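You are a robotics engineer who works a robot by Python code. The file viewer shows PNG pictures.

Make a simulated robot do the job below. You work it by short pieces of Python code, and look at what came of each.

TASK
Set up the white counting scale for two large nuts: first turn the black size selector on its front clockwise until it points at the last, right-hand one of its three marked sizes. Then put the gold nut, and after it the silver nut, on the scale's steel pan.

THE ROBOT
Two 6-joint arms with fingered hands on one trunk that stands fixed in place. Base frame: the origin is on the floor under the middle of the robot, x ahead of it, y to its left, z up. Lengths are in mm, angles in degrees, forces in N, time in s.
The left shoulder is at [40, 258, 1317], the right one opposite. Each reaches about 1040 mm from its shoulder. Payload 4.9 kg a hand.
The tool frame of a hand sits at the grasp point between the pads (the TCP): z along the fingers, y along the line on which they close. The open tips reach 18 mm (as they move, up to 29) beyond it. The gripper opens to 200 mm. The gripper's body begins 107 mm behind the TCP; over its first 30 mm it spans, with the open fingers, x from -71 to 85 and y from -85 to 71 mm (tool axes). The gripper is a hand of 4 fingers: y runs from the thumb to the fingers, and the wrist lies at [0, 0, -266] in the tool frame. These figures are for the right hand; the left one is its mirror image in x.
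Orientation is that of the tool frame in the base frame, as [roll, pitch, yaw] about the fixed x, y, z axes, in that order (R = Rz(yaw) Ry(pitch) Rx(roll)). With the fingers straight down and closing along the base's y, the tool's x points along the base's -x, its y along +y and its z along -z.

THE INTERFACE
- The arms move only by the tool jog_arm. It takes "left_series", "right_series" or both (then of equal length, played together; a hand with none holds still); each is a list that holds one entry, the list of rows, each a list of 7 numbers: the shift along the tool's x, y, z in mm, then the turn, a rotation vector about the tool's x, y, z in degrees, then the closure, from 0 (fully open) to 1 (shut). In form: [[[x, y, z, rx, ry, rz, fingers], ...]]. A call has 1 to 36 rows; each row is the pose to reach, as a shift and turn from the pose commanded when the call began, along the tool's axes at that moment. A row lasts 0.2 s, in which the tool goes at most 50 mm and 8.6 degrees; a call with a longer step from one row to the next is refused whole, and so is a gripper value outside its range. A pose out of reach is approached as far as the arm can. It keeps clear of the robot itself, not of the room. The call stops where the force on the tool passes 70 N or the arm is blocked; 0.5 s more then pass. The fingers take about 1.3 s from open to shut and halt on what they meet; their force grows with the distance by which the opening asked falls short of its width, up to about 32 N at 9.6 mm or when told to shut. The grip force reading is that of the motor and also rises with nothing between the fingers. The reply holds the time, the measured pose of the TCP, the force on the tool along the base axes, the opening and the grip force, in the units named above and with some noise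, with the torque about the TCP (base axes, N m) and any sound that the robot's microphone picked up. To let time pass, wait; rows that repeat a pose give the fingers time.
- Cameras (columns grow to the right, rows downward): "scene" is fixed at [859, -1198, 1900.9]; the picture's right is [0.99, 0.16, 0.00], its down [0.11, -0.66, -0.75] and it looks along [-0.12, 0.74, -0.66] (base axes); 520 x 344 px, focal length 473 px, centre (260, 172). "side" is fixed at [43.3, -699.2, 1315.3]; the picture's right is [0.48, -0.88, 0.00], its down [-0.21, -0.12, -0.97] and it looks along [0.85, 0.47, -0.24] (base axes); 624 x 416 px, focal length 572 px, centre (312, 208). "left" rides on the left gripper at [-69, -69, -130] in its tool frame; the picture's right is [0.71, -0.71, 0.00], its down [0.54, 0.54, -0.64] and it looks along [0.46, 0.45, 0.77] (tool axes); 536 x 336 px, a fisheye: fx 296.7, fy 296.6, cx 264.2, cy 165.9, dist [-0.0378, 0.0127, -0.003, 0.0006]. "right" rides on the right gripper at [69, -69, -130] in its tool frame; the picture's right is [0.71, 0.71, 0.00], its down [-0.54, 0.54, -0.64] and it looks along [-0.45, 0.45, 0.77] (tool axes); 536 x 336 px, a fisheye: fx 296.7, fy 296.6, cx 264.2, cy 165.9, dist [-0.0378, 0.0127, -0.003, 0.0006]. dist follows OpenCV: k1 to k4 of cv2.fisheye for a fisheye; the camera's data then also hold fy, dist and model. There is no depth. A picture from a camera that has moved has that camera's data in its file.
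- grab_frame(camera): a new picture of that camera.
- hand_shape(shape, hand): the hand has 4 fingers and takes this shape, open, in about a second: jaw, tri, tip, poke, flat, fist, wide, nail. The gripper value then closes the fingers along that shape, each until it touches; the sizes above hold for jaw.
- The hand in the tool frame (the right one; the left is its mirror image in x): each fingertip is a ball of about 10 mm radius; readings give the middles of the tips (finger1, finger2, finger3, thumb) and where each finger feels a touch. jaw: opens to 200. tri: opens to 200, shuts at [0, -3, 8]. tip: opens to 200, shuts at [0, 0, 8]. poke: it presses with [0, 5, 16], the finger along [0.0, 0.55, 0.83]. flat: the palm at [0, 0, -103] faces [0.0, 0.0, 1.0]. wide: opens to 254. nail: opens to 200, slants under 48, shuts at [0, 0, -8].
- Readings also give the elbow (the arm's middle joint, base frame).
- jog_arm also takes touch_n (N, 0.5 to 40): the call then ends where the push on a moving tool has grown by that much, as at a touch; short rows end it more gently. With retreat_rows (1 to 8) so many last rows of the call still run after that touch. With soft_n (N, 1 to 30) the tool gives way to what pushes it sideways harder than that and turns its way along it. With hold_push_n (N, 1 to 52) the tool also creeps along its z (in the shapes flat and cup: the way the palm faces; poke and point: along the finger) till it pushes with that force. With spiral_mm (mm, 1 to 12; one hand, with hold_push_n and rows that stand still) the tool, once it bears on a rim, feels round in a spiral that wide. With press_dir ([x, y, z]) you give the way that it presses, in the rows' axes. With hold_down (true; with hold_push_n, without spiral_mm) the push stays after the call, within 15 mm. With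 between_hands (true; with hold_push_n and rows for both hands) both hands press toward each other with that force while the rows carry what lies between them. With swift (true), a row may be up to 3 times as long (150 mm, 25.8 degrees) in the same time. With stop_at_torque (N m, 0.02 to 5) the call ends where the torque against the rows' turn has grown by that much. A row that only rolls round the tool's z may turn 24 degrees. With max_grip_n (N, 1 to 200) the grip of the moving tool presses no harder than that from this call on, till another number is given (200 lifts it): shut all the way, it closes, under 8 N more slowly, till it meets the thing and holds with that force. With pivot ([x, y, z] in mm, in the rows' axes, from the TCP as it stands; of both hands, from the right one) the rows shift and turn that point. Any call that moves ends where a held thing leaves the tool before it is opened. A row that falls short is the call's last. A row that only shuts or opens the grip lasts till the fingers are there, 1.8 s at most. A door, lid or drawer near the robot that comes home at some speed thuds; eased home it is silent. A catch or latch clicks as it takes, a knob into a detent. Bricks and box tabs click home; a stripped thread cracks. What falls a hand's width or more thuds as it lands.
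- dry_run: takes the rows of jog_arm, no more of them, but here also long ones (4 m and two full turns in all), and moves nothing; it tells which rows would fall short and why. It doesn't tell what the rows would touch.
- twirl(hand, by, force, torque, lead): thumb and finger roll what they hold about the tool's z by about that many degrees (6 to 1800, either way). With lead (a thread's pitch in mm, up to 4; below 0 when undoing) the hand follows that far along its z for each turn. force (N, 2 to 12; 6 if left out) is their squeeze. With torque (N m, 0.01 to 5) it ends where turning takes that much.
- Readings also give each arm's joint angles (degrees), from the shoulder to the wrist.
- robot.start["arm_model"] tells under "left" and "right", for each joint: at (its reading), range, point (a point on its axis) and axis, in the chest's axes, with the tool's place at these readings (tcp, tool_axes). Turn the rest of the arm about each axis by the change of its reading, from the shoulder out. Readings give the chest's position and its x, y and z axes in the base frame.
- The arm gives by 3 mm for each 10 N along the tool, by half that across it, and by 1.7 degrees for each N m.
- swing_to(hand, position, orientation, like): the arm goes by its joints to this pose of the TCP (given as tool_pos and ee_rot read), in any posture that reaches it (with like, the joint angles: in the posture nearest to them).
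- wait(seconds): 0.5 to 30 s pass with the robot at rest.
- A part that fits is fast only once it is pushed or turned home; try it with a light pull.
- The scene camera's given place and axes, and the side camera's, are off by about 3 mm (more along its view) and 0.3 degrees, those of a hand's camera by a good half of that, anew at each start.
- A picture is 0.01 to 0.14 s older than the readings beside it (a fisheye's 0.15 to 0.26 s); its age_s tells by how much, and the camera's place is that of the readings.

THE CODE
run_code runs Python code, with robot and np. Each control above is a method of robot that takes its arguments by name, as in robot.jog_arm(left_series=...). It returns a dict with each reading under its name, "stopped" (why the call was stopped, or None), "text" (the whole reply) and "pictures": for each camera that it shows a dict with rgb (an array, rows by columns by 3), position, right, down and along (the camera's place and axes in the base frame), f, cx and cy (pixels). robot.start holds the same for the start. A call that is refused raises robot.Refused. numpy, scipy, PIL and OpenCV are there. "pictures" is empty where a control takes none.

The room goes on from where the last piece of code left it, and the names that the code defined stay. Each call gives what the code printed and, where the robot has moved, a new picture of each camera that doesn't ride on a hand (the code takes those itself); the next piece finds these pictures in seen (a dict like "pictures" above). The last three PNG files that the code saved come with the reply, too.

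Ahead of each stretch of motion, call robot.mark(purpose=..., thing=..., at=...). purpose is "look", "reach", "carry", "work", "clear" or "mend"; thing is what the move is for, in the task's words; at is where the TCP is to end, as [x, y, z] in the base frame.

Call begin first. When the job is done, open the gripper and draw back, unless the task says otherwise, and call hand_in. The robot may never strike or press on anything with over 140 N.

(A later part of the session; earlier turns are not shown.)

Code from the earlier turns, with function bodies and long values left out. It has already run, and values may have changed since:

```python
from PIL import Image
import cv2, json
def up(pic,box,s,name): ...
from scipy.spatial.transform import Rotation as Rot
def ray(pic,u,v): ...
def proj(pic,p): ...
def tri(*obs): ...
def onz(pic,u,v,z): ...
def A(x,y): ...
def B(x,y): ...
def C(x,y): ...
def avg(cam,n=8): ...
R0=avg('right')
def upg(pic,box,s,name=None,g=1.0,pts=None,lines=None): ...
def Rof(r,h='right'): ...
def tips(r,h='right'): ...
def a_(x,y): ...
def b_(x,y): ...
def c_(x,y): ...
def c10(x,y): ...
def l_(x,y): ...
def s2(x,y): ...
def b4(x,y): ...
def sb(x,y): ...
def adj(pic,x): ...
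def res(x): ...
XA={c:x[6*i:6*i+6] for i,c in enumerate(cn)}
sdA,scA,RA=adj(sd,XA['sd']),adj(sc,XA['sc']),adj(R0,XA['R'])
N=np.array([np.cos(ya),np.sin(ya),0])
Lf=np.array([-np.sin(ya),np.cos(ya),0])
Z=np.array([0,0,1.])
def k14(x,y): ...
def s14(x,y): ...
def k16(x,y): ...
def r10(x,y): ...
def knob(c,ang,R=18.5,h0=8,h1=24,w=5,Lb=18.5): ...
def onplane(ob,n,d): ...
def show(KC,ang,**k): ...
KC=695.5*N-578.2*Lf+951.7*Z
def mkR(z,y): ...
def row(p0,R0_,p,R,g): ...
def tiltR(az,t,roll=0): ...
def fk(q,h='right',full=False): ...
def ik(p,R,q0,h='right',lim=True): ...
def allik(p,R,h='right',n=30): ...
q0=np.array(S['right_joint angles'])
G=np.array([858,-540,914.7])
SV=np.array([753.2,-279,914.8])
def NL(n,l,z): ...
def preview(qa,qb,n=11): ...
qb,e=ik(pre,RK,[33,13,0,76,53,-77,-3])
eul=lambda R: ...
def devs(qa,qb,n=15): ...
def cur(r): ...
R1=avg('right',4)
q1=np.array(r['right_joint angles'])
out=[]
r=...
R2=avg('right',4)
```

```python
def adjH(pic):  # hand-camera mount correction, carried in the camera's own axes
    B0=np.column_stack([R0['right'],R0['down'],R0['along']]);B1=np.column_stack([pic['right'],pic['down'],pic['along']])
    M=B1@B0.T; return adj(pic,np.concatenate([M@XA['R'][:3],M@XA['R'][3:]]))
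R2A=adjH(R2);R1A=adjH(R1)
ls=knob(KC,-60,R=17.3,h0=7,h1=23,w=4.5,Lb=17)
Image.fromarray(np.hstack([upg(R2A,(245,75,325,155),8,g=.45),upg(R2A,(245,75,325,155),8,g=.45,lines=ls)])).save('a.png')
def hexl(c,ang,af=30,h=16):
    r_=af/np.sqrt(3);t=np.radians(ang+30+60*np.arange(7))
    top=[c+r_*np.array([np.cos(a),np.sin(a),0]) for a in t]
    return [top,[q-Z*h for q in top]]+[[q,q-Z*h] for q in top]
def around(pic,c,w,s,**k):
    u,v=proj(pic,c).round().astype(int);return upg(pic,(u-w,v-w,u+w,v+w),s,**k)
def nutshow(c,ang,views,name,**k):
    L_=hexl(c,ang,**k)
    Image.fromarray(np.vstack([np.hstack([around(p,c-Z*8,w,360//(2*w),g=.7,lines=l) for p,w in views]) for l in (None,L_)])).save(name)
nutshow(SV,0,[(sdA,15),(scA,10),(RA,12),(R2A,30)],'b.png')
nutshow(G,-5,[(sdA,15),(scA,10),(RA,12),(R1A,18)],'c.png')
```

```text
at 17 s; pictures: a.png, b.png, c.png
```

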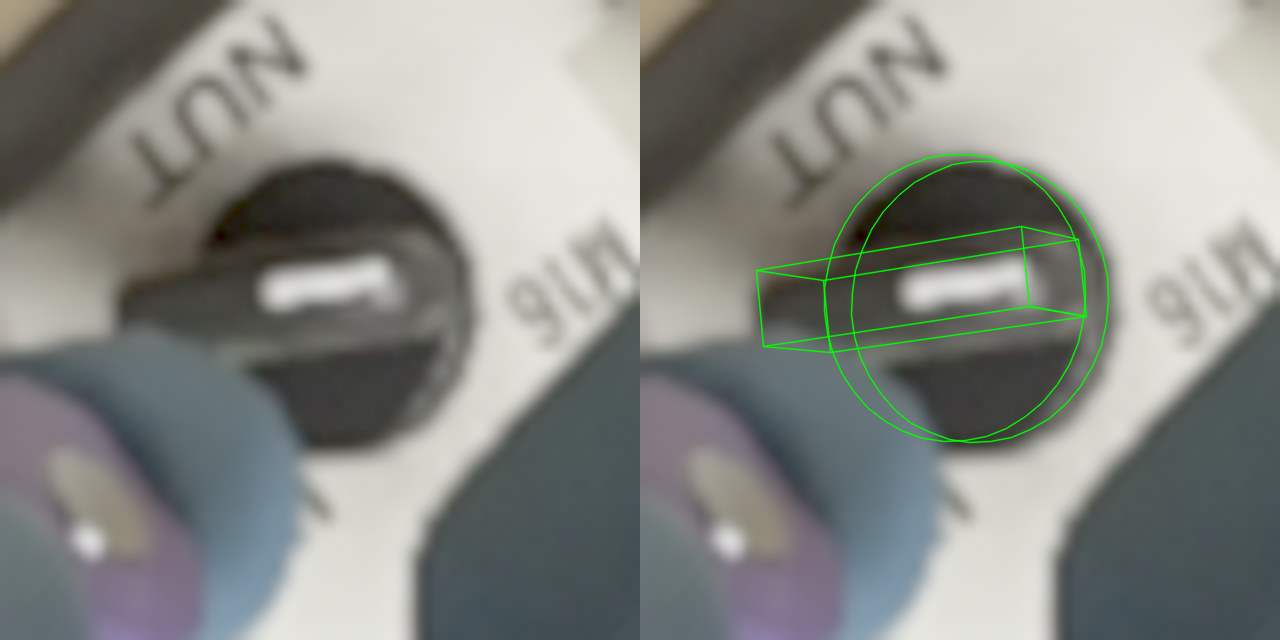

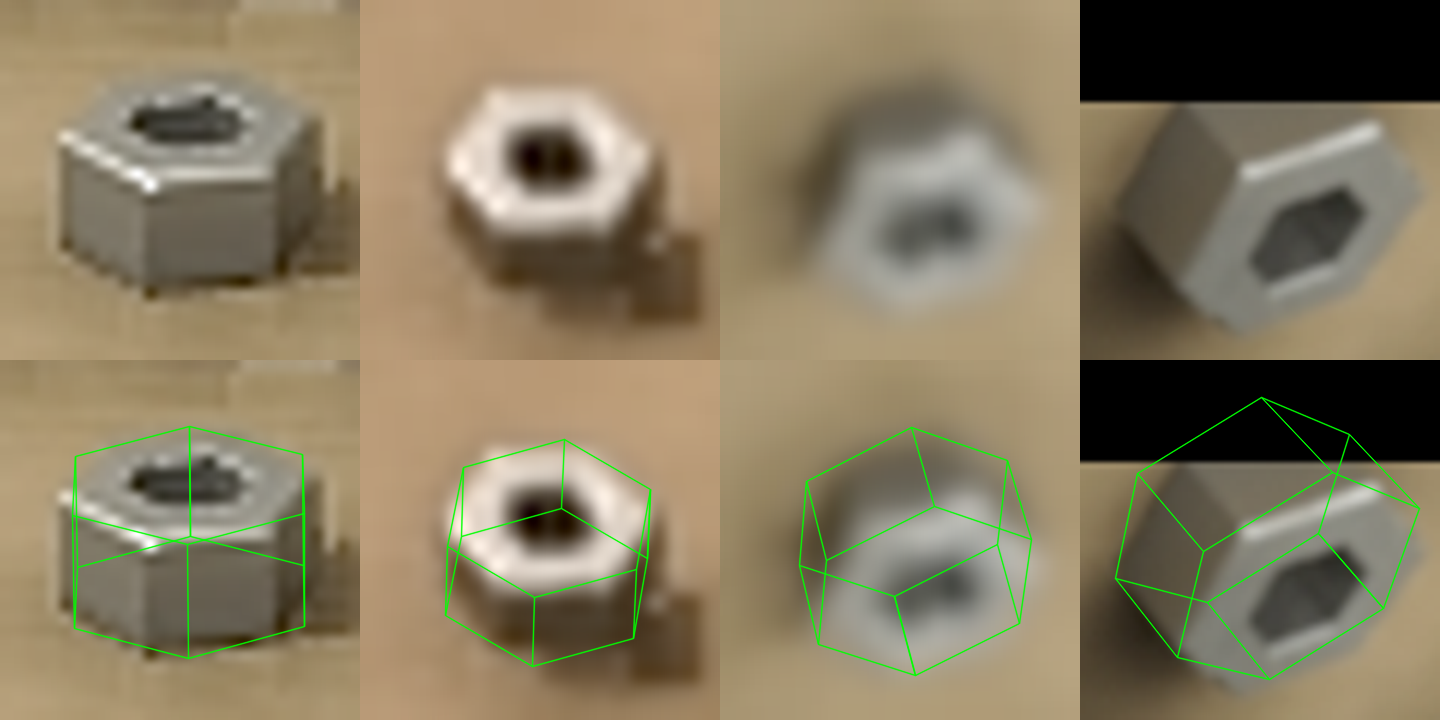

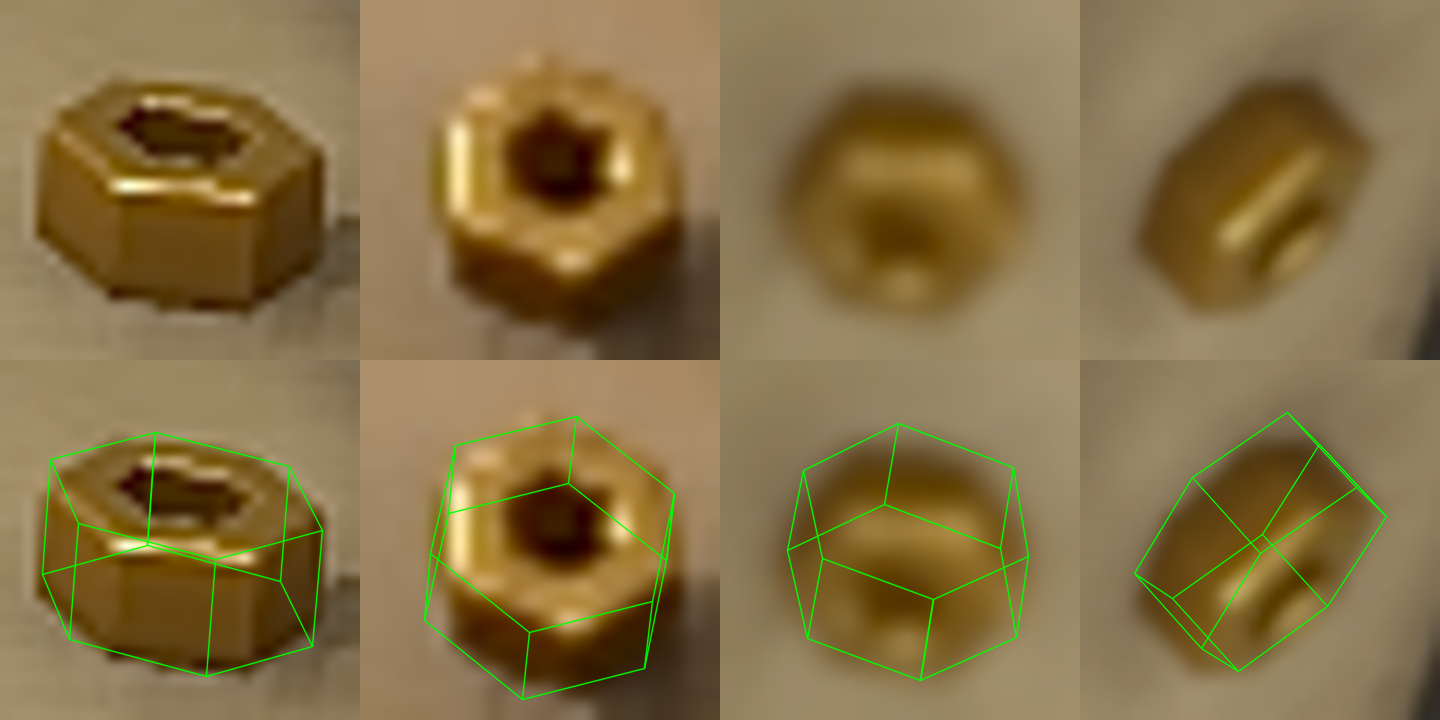

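```python
from scipy.spatial.transform import Slerp
from scipy.interpolate import CubicSpline, PchipInterpolator
KC=KC+0.6*Z-0.5*Lf
cmd=[NL(575,-560,1000),tiltR(20,46,90)]
def brief(r):
    print({k.replace('right_',''):r[k] for k in r if k.startswith('right_') or k in('stopped','time_s')})
    ex=[l for l in r['text'].split('\n') if not l.startswith(('left_','right_','chest','time_s'))]
    print(ex)
def path(wps,step=30,rstep=6,g0=None,n=None):
    # wps: list of (p,R,g); smooth, eased path from the commanded pose
    ps=[cmd[0]]+[np.array(w[0],float) for w in wps];Rs=[cmd[1]]+[w[1] for w in wps];gs=[wps[0][2] if g0 is None else g0]+[w[2] for w in wps]
    d=[max(np.linalg.norm(ps[i+1]-ps[i])/step,np.degrees(Rot.from_matrix(Rs[i].T@Rs[i+1]).magnitude())/rstep,1e-3) for i in range(len(wps))]
    s=np.concatenate([[0],np.cumsum(d)]);n=n or int(np.ceil(s[-1]*1.3))+1
    u=np.arange(1,n+1)/n;t=np.clip((u-0.3*np.sin(2*np.pi*u)/(2*np.pi)*1.0)*s[-1],0,s[-1])
    M=np.array([N,Lf,Z]);f=PchipInterpolator(s,np.array(ps)@M.T);sl=Slerp(s,Rot.from_matrix(Rs))
    return [(f(x)@M,sl(x).as_matrix(),float(np.interp(x,s,gs))) for x in t]
def rows(pl): return [[float(v) for v in row(cmd[0],cmd[1],p,R,g)] for p,R,g in pl]
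def go(pl,**k):
    global r
    r=robot.jog_arm(right_series=[rows(pl)],**k)
    if r['stopped'] or k.get('hold_push_n'): cmd[:]=cur(r)
    else: cmd[:]=[np.array(pl[-1][0]),pl[-1][1]]
    brief(r);print('err',(cur(r)[0]-pl[-1][0]).round(1));return r
RK=tiltR(20.4,54,90); BALL=np.array([-0.2,-0.3,7.7])
def kpt(th,d=12.5,e=15.5,dep=19.5):
    a=np.radians(th);return KC-N*dep+d*(np.cos(a)*Z-np.sin(a)*Lf)+e*(np.sin(a)*Z+np.cos(a)*Lf)-RK@BALL
pl=path([(kpt(-60,e=21,dep=55)+Z*3,RK,0),(kpt(-60,e=21),RK,0)],step=20)
print(len(pl),robot.dry_run(right_series=[rows(pl)])['text'])
robot.mark(purpose='reach',thing='black size selector',at=[float(v) for v in pl[-1][0]])
go(pl)
R3=adjH(avg('right',4)); ls=knob(KC,-60,R=17.3,h0=7,h1=23,w=4.5,Lb=17)
upg(R3,(150,40,400,240),4,'a.png',g=.6,lines=ls,pts=tips(r))
s3=adj(avg('scene',4),XA['sc']);upg(s3,(260,160,340,240),10,'b.png',g=.6,lines=ls,pts=tips(r))
```

```text
9 every row is in reach
right fingertips at the last pose, as now bent (base frame): [[781.0, -268.0, 968.0], [811.0, -293.0, 996.0], [805.0, -331.0, 967.0], [828.0, -286.0, 940.0]]
{'stopped': None, 'time_s': 19.0, 'tool_pos': [820.6, -290.0, 944.9], 'ee_rot': [126.0, 0.2, 110.5], 'ft_force': [-0.5, 0.2, -0.4], 'wrist_torque': [-0.02, 0.02, 0.0], 'gripper_width': 0.0, 'gripper_force': 0.1, 'shape': 'poke', 'fingertips': [[34.3, 0.1, -40.2], [-0.5, 34.1, -39.0], [-33.9, 0.5, -38.6], [-0.2, -0.3, 7.7]], 'joint angles': [26.8, 13.2, 0.0, 81.2, 52.5, -68.4, -6.8], 'elbow': [233.6, -343.8, 1010.3]}
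["right joints allow a turn about the tool's z of: [180.0, -160.0]"]
err [-1.5 -1.3 -0.2]
at 19 s; pictures: scene, side, a.png, b.png
```

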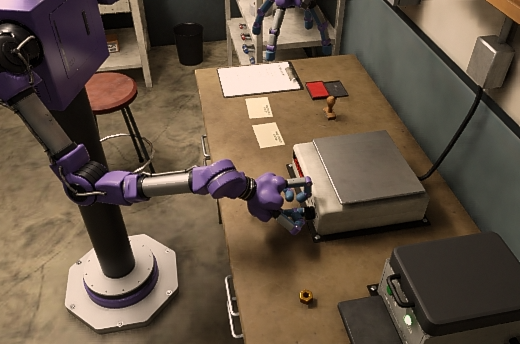

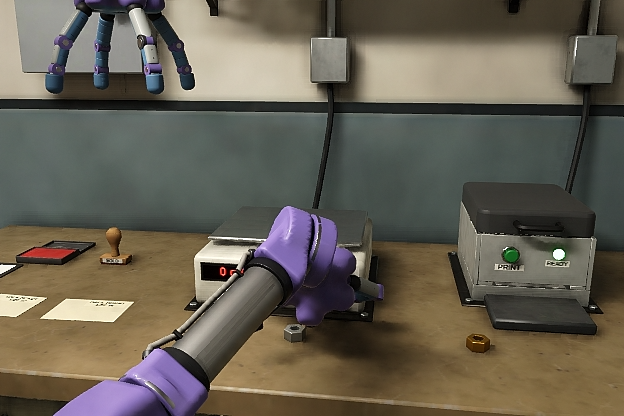

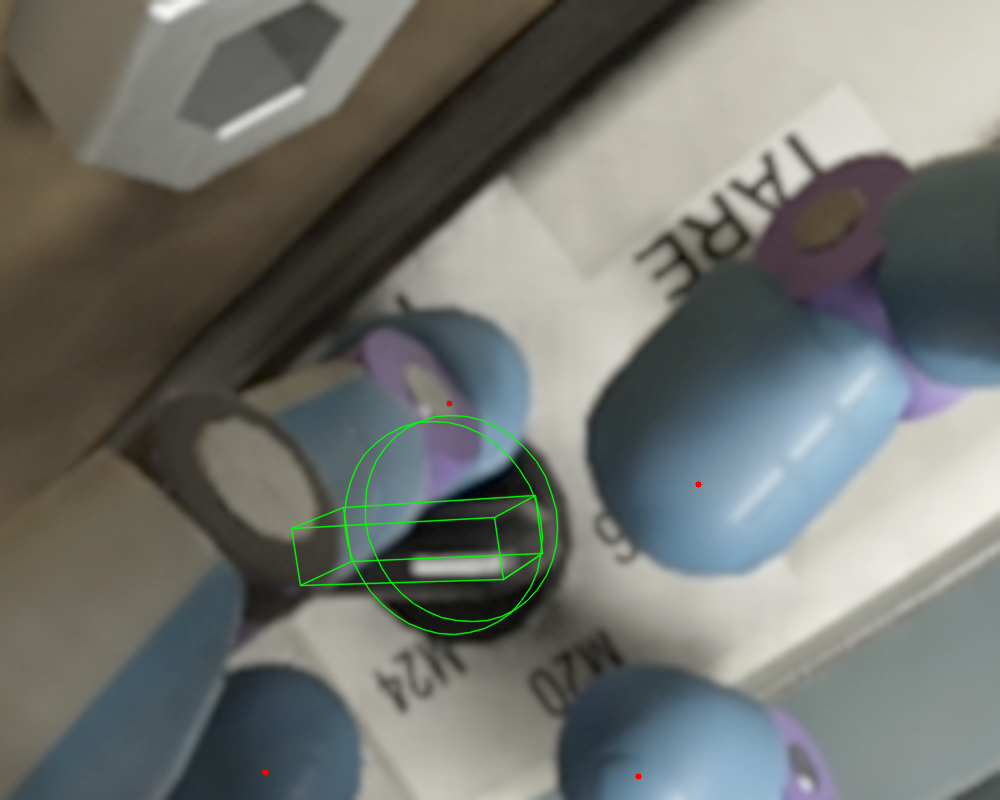

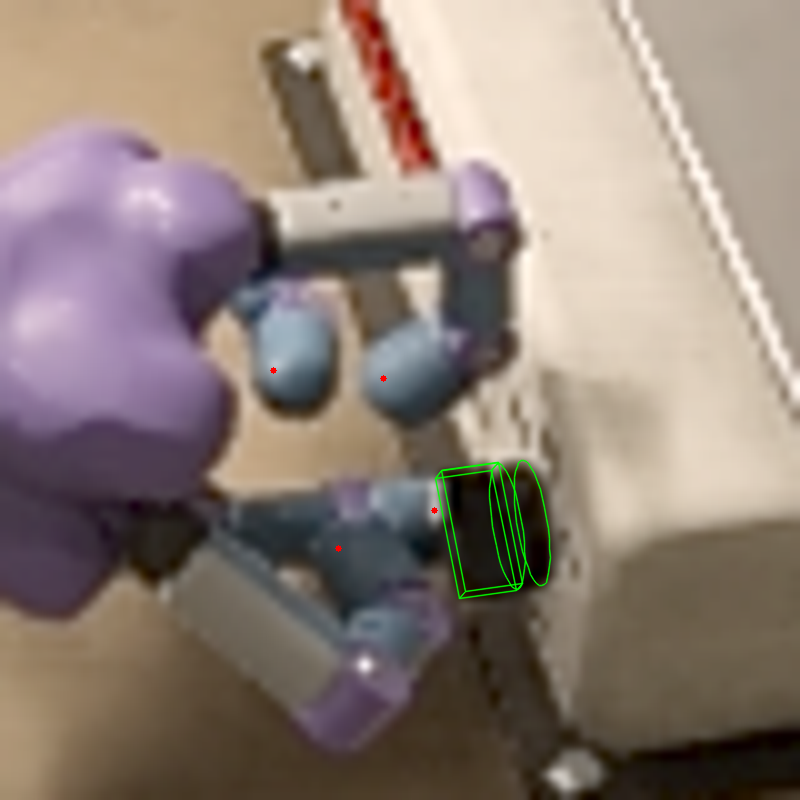

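```python
def o2(x,y): return (R2A,245+x/8-.5,75+y/8-.5)
def o3(x,y): return (R3,150+x/4-.5,40+y/4-.5)
for n,ob in {'inner':[o2(260,293),o3(410,566),k14(232,325)],'outer':[o2(392,280),o3(503,565),k14(125,267)]}.items():
    for oo in (ob,ob[:2]):
        p,e=tri(*oo);d=p-KC;print(n,e,'depth',round(-d@N,1),'left',round(d@Lf,1),'up',round(d[2],1))
    for o_ in ob:
        d=onplane(o_,N,KC@N-23)-KC;print('   at 23:',round(d@Lf,1),round(d[2],1))
d=tips(r)[3]-KC;print('ball',round(-d@N,1),round(d@Lf,1),round(d[2],1))
nutshow(SV,-20,[(sdA,15),(scA,10),(R2A,30),(R3,60)],'b.png')
```

```text
inner [0.5, 1.3, 1.6] depth 28.6 left 3.6 up 2.5
inner [0.6, 0.6] depth 27.9 left 3.5 up 3.1
   at 23: 1.2 0.9
   at 23: 1.2 3.1
   at 23: 3.8 -1.5
outer [1.6, 0.9, 2.5] depth 29.3 left 16.4 up 10.2
outer [0.2, 0.2] depth 27.2 left 16.1 up 11.0
   at 23: 15.0 9.7
   at 23: 13.8 10.8
   at 23: 16.6 5.0
ball 21.4 20.6 -12.2
at 19 s; pictures: b.png
```

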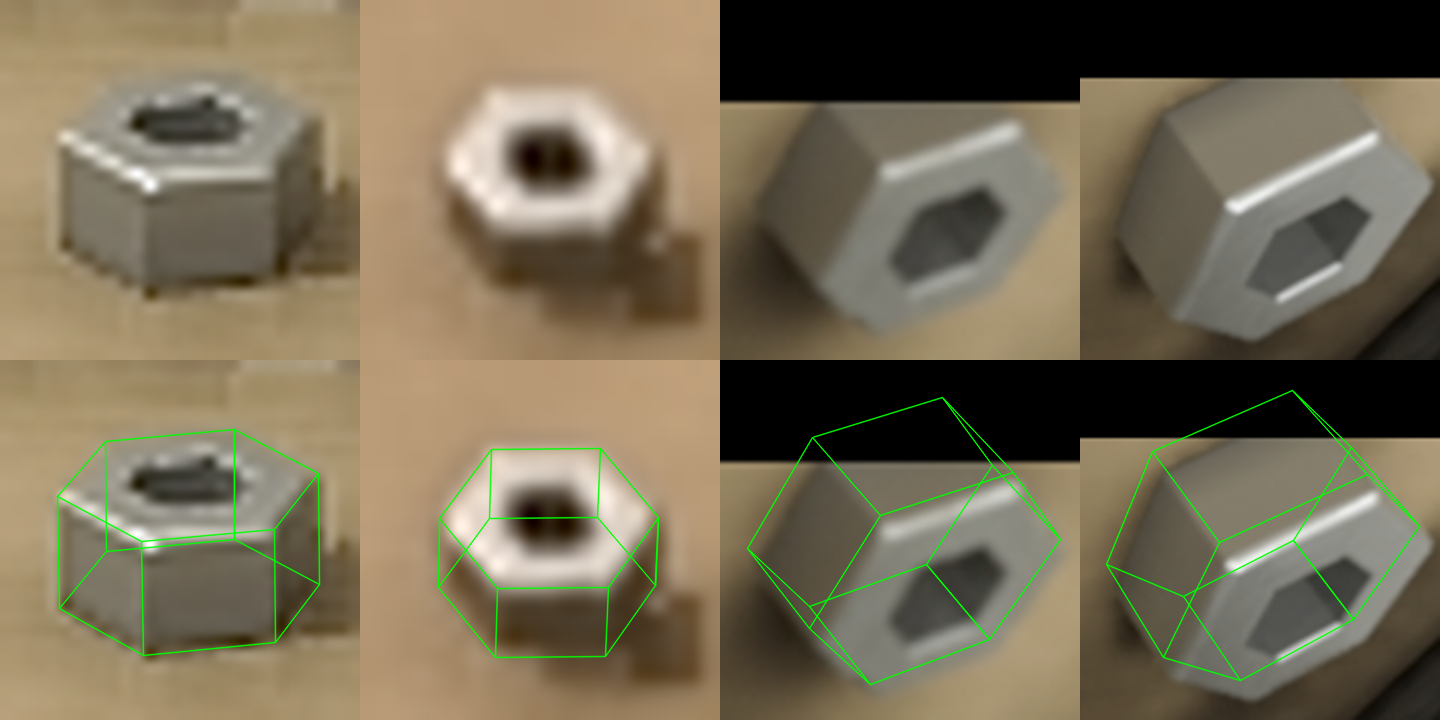

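```python
KC=KC+1.5*Z
pl=[(kpt(-60,e=17,dep=20),RK,0)]+[(kpt(t,dep=20),RK,0) for t in np.linspace(-52,54,11)]
robot.mark(purpose='work',thing='black size selector',at=[float(v) for v in pl[-1][0]])
go(pl,touch_n=20)
def kview(th):
    global R4,s4
    R4=adjH(avg('right',4)); ls=knob(KC,th,R=17.3,h0=7,h1=26,w=4.5,Lb=17)
    Image.fromarray(np.hstack([upg(R4,(180,50,360,230),4,g=.6),upg(R4,(180,50,360,230),4,g=.6,lines=ls,pts=tips(r))])).save('a.png')
    s4=adj(avg('scene',4),XA['sc']);upg(s4,(270,170,340,240),10,'b.png',g=.6,pts=tips(r))
    d=tips(r)[3]-KC;print('ball',round(-d@N,1),round(d@Lf,1),round(d[2],1))
kview(60)
```

```text
{'stopped': None, 'time_s': 21.9, 'tool_pos': [828.4, -310.9, 978.6], 'ee_rot': [126.0, 0.2, 110.5], 'ft_force': [0.0, 1.0, 0.8], 'wrist_torque': [0.02, 0.0, 0.0], 'gripper_width': 0.0, 'gripper_force': 0.0, 'shape': 'poke', 'fingertips': [[34.3, 0.1, -40.2], [-0.5, 34.1, -39.0], [-33.9, 0.5, -38.6], [-0.4, 0.2, 6.8]], 'touch': [None, None, None, [-6.5, -6.3, 12.1]], 'joint angles': [29.5, 15.9, 0.0, 81.4, 55.8, -71.9, -4.8], 'elbow': [246.3, -359.0, 1019.6]}
["right joints allow a turn about the tool's z of: [170.0, -160.0]", 'heard: click']
err [-1.1 -1.1  0.1]
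ball 21.8 -1.9 21.0
at 22 s; pictures: scene, side, a.png, b.png
```

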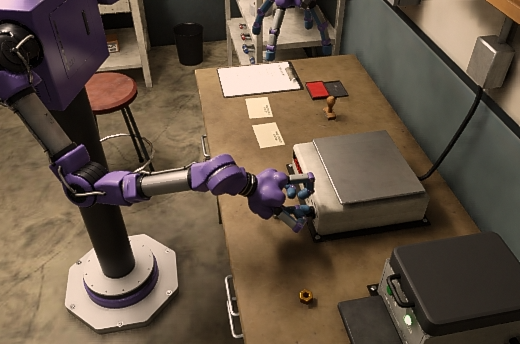

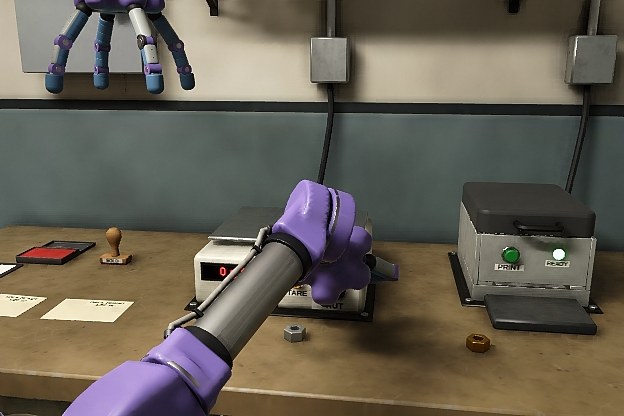

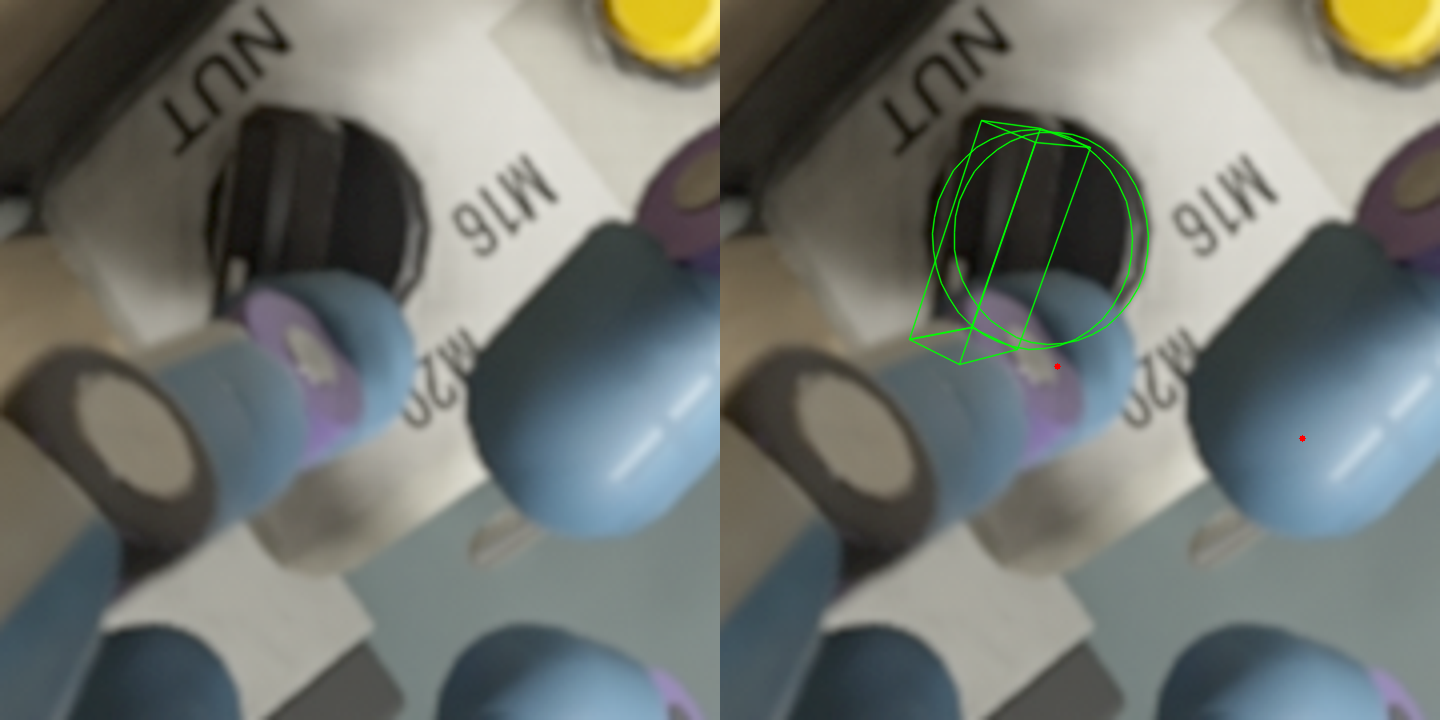

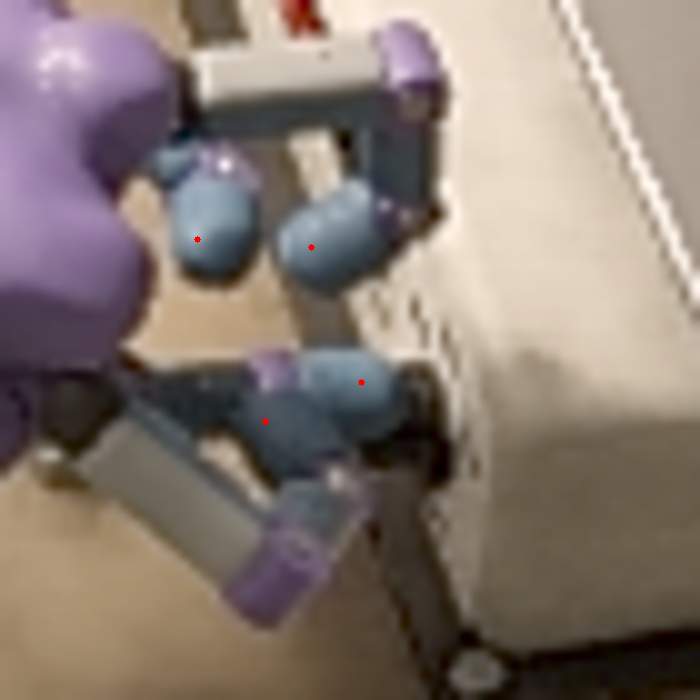

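```python
pl=[(kpt(t,dep=20),RK,0) for t in (59,64,68)]
robot.mark(purpose='work',thing='black size selector',at=[float(v) for v in pl[-1][0]])
go(pl,touch_n=4)
KC=KC-1.5*Z
kview(60)
KC=KC+1.5*Z
```

```text
{'stopped': None, 'time_s': 23.4, 'tool_pos': [829.0, -314.3, 978.6], 'ee_rot': [125.8, 0.2, 110.5], 'ft_force': [0.0, 0.8, 1.8], 'wrist_torque': [-0.03, 0.0, -0.03], 'gripper_width': 0.0, 'gripper_force': 0.0, 'shape': 'poke', 'fingertips': [[34.3, 0.1, -40.2], [-0.5, 34.1, -39.0], [-33.9, 0.5, -38.6], [-0.4, 0.2, 6.8]], 'touch': [None, None, None, [-5.3, -6.4, 11.9]], 'joint angles': [29.8, 16.2, 0.0, 80.7, 56.2, -71.6, -5.3], 'elbow': [247.3, -362.3, 1023.6]}
["right joints allow a turn about the tool's z of: [170.0, -160.0]"]
err [-2.1 -0.   1. ]
ball 22.4 -5.3 22.5
at 23 s; pictures: scene, side, a.png, b.png
```

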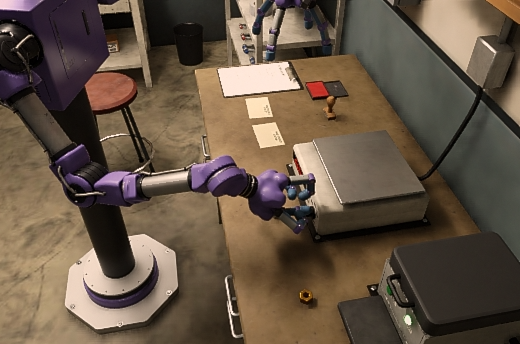

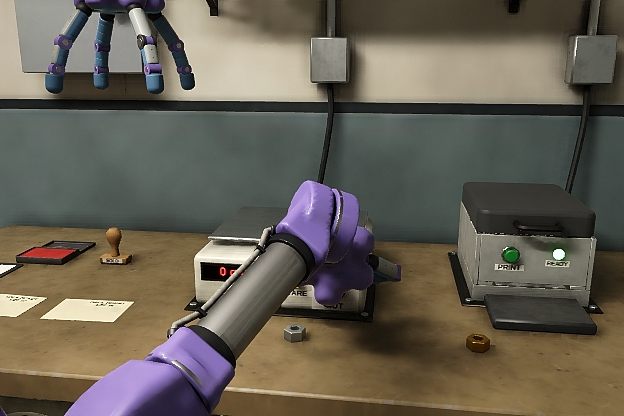

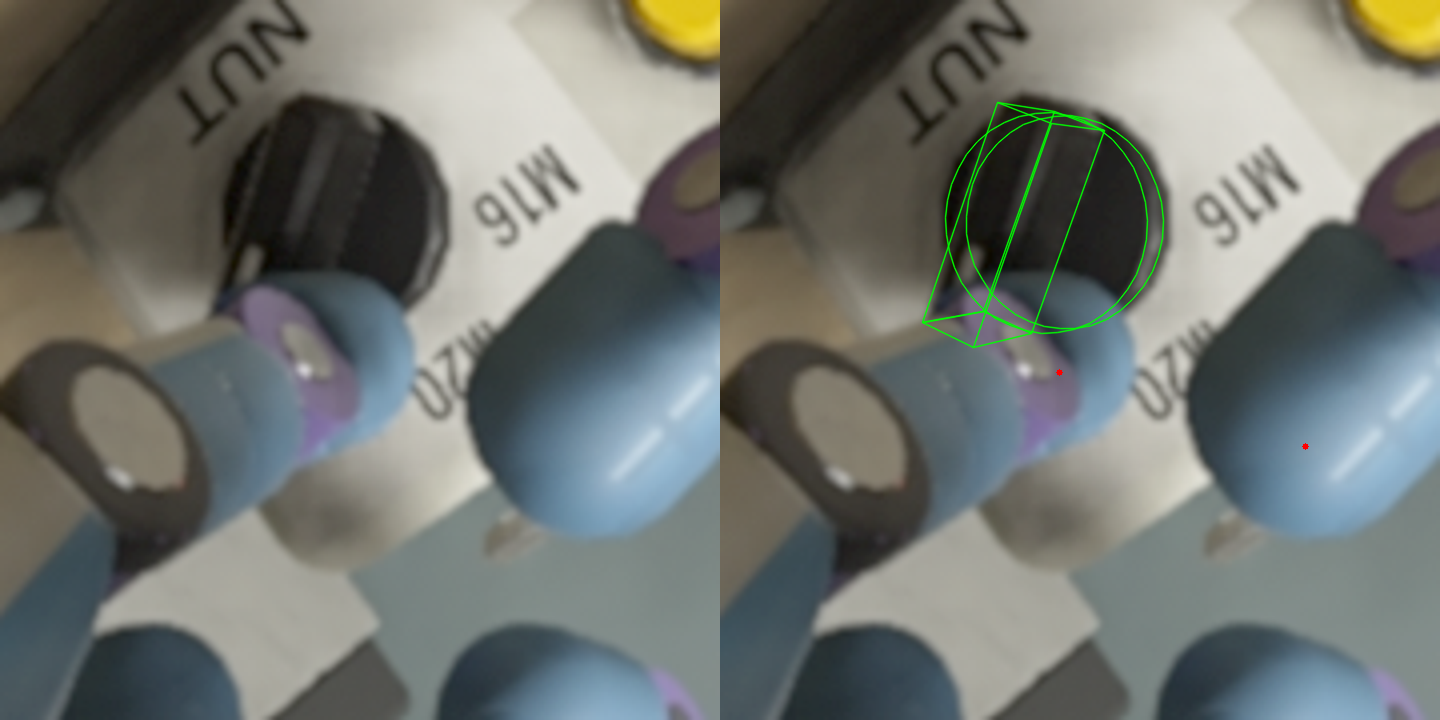

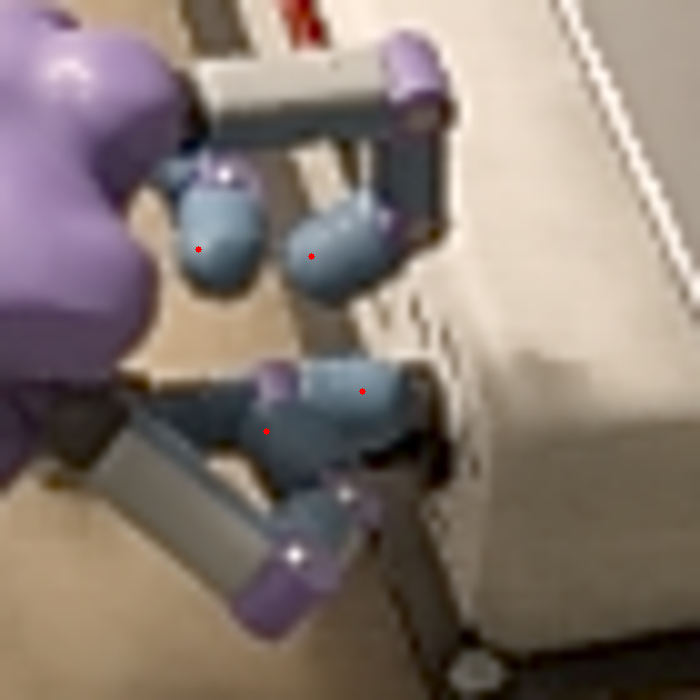

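```python
pl=[(kpt(68,e=19,dep=24),RK,0),(kpt(68,e=22,dep=36),RK,0),(kpt(68,e=24,dep=54)-Lf*6,RK,0),(kpt(68,e=25,dep=64)-Lf*14,RK,0)]
robot.mark(purpose='clear',thing='black size selector',at=[float(v) for v in pl[-1][0]])
go(pl)
KC=KC-1.5*Z
R5=adjH(avg('right',4))
def rectify(pic,c,u,v,w,s,g=.6):
    xs=np.arange(-w,w,1/s);m=np.array([[proj(pic,c+u*x+v*y) for x in xs[::s*2]] for y in xs[::s*2]],np.float32)
    gx=xs[::s*2];from scipy.interpolate import RectBivariateSpline as RB
    mx=RB(gx,gx,m[...,0])(xs,xs).astype(np.float32);my=RB(gx,gx,m[...,1])(xs,xs).astype(np.float32)
    return cv2.remap((255*(pic['rgb']/255.)**g).astype(np.uint8),mx,my,cv2.INTER_CUBIC)
Image.fromarray(np.hstack([rectify(R5,KC-N*26,-Lf,-Z,50,6),rectify(R2A,KC-N*26,-Lf,-Z,50,6)])).save('a.png')
upg(R5,(150,20,380,200),4,'b.png',g=.6,lines=knob(KC,60,R=17.3,h0=7,h1=26,w=4.5,Lb=17))
nutshow(G,12,[(sdA,15),(scA,10),(RA,12),(R1A,18)],'c.png')
```

```text
{'stopped': None, 'time_s': 24.6, 'tool_pos': [793.3, -339.5, 985.3], 'ee_rot': [126.1, 0.3, 110.5], 'ft_force': [0.3, 0.1, -1.0], 'wrist_torque': [0.01, 0.0, 0.02], 'gripper_width': 0.0, 'gripper_force': 0.0, 'shape': 'poke', 'fingertips': [[34.3, 0.1, -40.2], [-0.5, 34.1, -39.0], [-33.9, 0.5, -38.6], [0.2, 0.3, 7.8]], 'joint angles': [24.5, 22.0, 0.0, 88.2, 61.2, -73.1, -2.0], 'elbow': [212.6, -397.6, 1014.6]}
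["right joints allow a turn about the tool's z of: [170.0, -170.0]"]
err [-0.2 -0.1 -1.1]
at 25 s; pictures: scene, side, a.png, b.png, c.png
```

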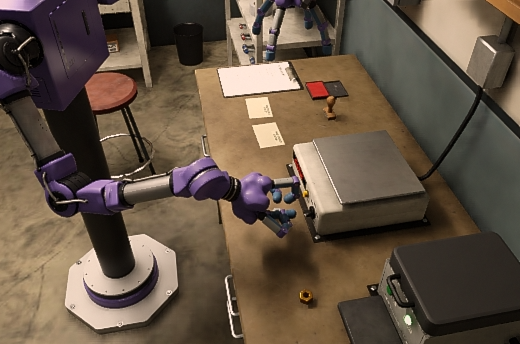

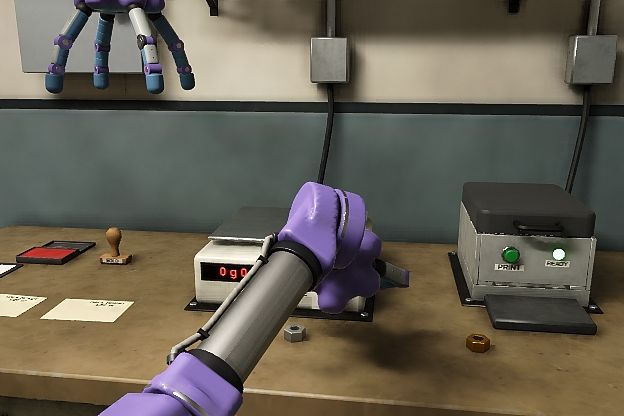

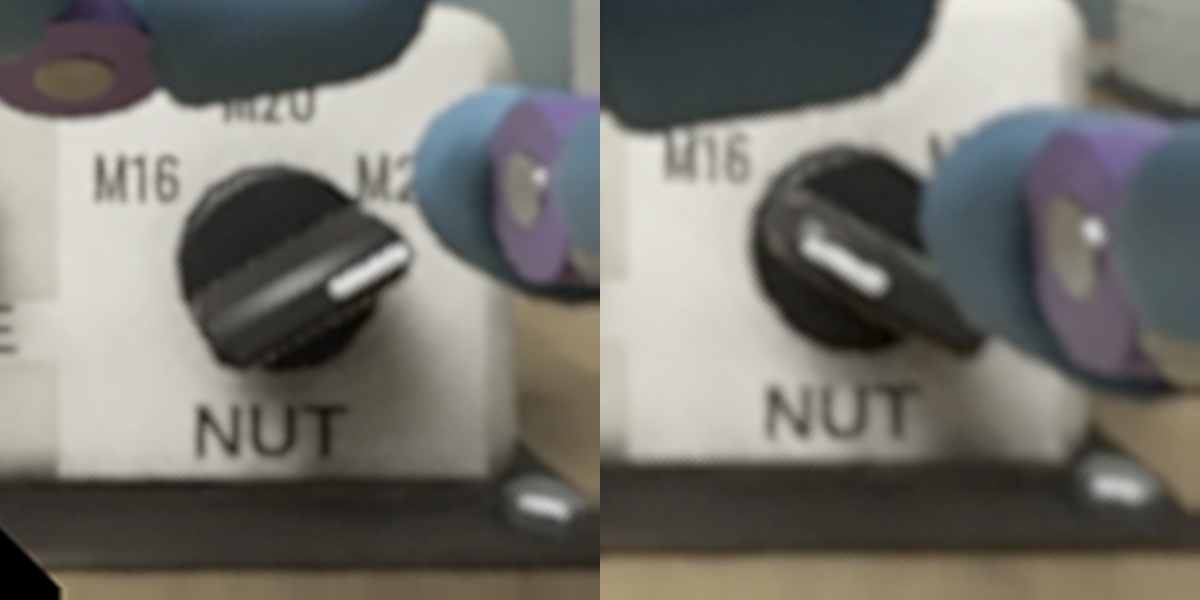

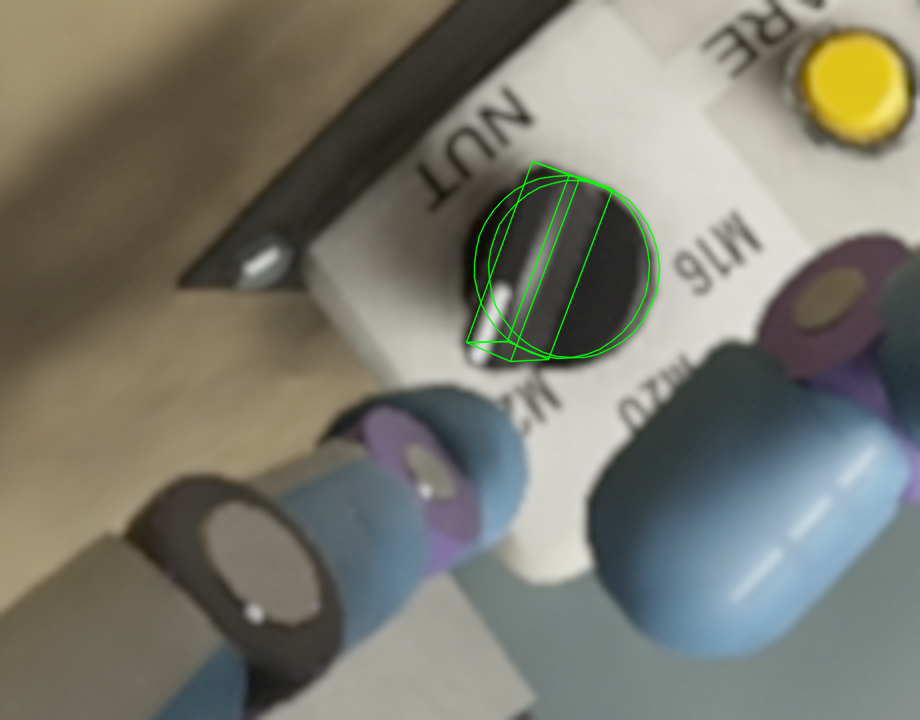

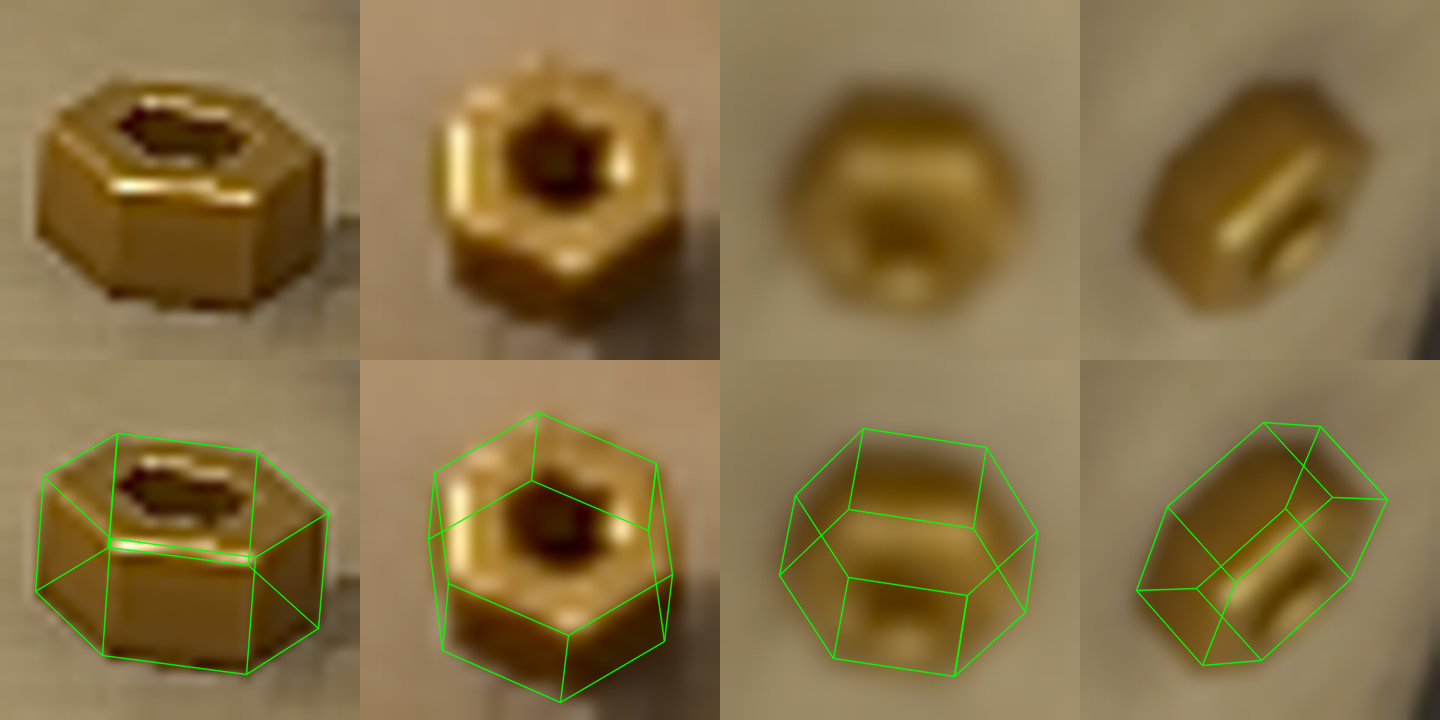

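```python
G=np.array([859.3,-540.3,915.5])
RD=tiltR(-15,29,0)
def dpt(p): return np.array(p,float)-RD@BALL
print(ik(dpt(G+Z*7),RD,r['right_joint angles'])[0].round())
Rm=Slerp([0,1],Rot.from_matrix([RK,RD]))(0.7).as_matrix()
pl=path([(np.array([825,-480,980.]),Rm,0),(dpt(G+Z*30),RD,0)],step=30,rstep=6.5)
print(len(pl),robot.dry_run(right_series=[rows(pl)])['text'])
for p,R,g in pl[::2]:
    ks=[p+R@np.array(k) for k in ([103,0,-65],[-103,0,-65],[0,103,-65],[85,-85,-130])]
    print(p.round(),[(round(k@N),round(k@Lf),round(k[2])) for k in ks])
robot.mark(purpose='reach',thing='gold nut',at=[float(v) for v in pl[-1][0]])
go(pl)
R6=adjH(avg('right',4));s6=adj(avg('side',4),XA['sd'])
upg(R6,(150,40,400,240),4,'a.png',g=.6,lines=hexl(G,12),pts=tips(r))
upg(s6,(300,230,560,380),4,'b.png',g=.7,lines=hexl(G,12),pts=tips(r))
```

```text
[ 57.  20.   0.  38.  34. -79. -69.]
16 every row is in reach
right fingertips at the last pose, as now bent (base frame): [[809.0, -526.0, 970.0], [846.0, -501.0, 986.0], [867.0, -542.0, 1002.0], [859.0, -540.0, 945.0]]
[ 794. -348.  986.] [(568, -500, 1022), (574, -706, 1030), (634, -598, 1108), (465, -522, 995)]
[ 796. -369.  986.] [(559, -521, 1017), (578, -724, 1041), (635, -607, 1106), (456, -551, 998)]
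[ 800. -394.  986.] [(548, -547, 1010), (586, -745, 1053), (637, -618, 1101), (447, -587, 1003)]
[ 807. -424.  984.] [(536, -582, 1002), (597, -768, 1066), (640, -631, 1092), (440, -631, 1010)]
[ 817. -456.  982.] [(526, -621, 995), (613, -790, 1076), (643, -647, 1079), (437, -677, 1019)]
[ 827. -486.  979.] [(519, -660, 988), (628, -808, 1080), (644, -664, 1063), (438, -720, 1028)]
[ 839. -511.  969.] [(516, -693, 977), (643, -822, 1074), (646, -680, 1041), (443, -755, 1029)]
[ 850. -530.  957.] [(515, -721, 964), (656, -833, 1064), (647, -694, 1019), (449, -781, 1026)]
{'stopped': None, 'time_s': 28.3, 'tool_pos': [855.3, -538.9, 952.6], 'ee_rot': [179.8, 28.9, 164.8], 'ft_force': [0.2, 0.0, 0.4], 'wrist_torque': [-0.02, -0.01, 0.01], 'gripper_width': 0.0, 'gripper_force': 0.1, 'shape': 'poke', 'fingertips': [[34.3, 0.1, -40.2], [-0.5, 34.1, -39.0], [-33.9, 0.5, -38.6], [0.2, 0.3, 7.8]], 'joint angles': [57.0, 20.8, 0.0, 40.5, 35.8, -83.2, -66.8], 'elbow': [351.8, -390.2, 1154.0]}
["right joints allow a turn about the tool's z of: [240.0, -100.0]"]
err [-0.3  0.1  0.5]
at 28 s; pictures: scene, side, a.png, b.png
```

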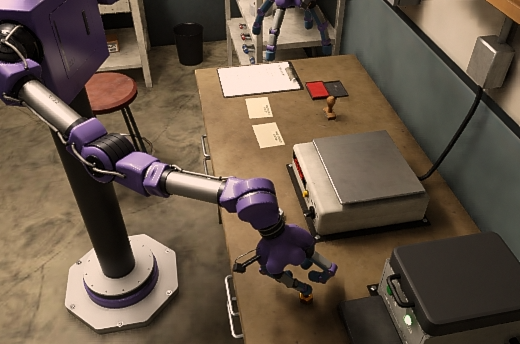

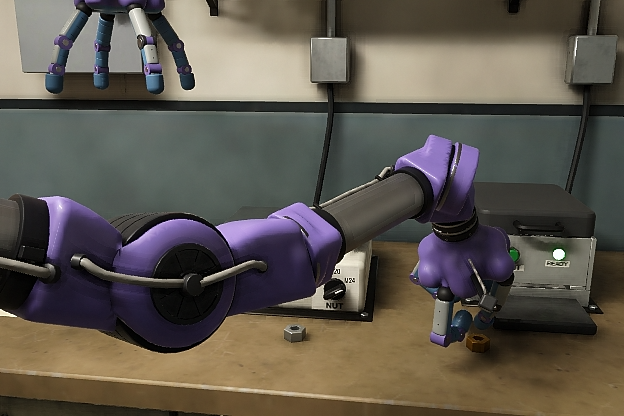

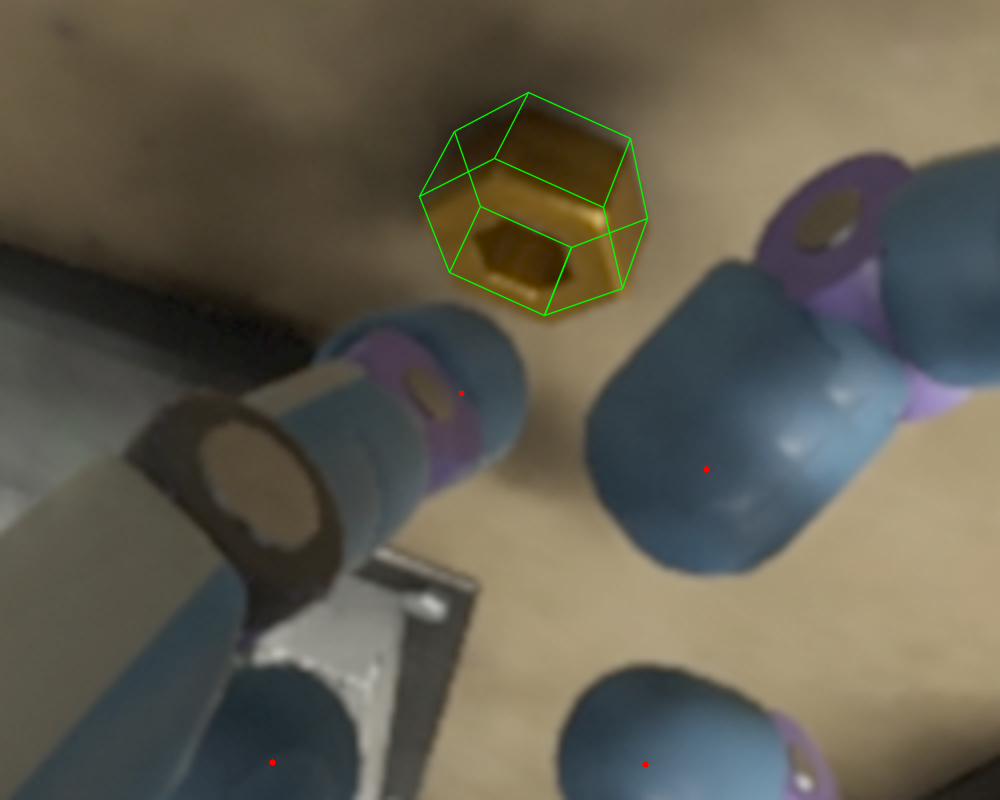

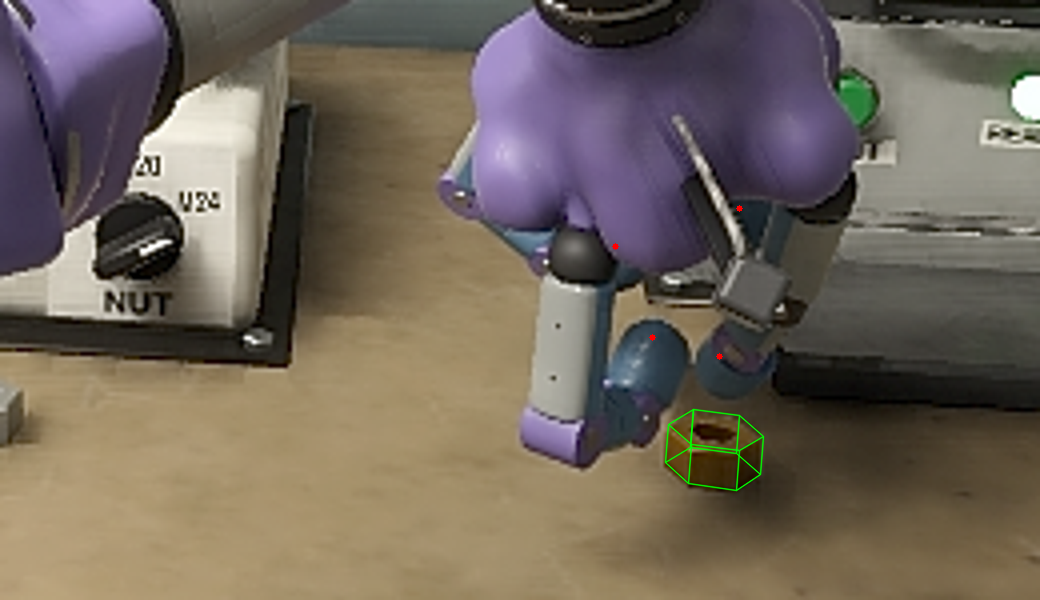

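```python
print(onz(R6,150+523/4-.5,40+258/4-.5,915.5),onz(s6,300+714/4-.5,230+432/4-.5,915.5),tri((R6,150+523/4-.5,40+258/4-.5),(sdA,440+458/12-.5,315+274/12-.5),(scA,250+280/5-.5,120+876/5-.5),(s6,300+714/4-.5,230+432/4-.5)))
G=np.array([859.8,-540.0,915.5])
pl=[(dpt(G+Z*h),RD,0) for h in (24,19,15,12,9,7,5,3)]
robot.mark(purpose='reach',thing='gold nut',at=[float(v) for v in dpt(G+Z*7)])
go(pl,touch_n=2)
print(tips(r)[3])
R7=adjH(avg('right',4));s7=adj(avg('side',4),XA['sd'])
Image.fromarray(np.hstack([around(R7,G,60,5,g=.6,lines=hexl(G,12),pts=tips(r)),around(s7,G,30,10,g=.6,lines=hexl(G,12),pts=tips(r))])).save('a.png')
```

```text
[ 862.5 -538.1  915.5] [ 857.  -540.4  915.5] (array([ 859.5, -539.6,  915.2]), [2.4, 0.7, 1.1, 0.9])
{'stopped': "stopped in row 7 (right hand): the force on the tool changed by as much as was asked; the commanded pose now lies on the row's line, as far along as the tool got", 'time_s': 30.3, 'tool_pos': [856.1, -538.8, 932.6], 'ee_rot': [179.8, 28.9, 164.5], 'ft_force': [-0.6, 0.3, 1.6], 'wrist_torque': [-0.02, 0.03, 0.01], 'gripper_width': 0.0, 'gripper_force': 0.1, 'shape': 'poke', 'fingertips': [[34.3, 0.1, -40.2], [-0.5, 34.1, -39.0], [-33.9, 0.5, -38.6], [0.2, 0.3, 7.8]], 'touch': [None, None, None, [-2.8, -0.2, 18.9]], 'joint angles': [56.5, 20.6, 0.0, 38.4, 34.6, -79.9, -68.1], 'elbow': [350.4, -389.4, 1148.9]}
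["right joints allow a turn about the tool's z of: [240.0, -100.0]", "stopped in row 7 (right hand): the force on the tool changed by as much as was asked; the commanded pose now lies on the row's line, as far along as the tool got"]
err [-0.  -0.1  7.5]
[ 859.65071633 -539.44512533  925.6756786 ]
at 30 s; pictures: scene, side, a.png
```

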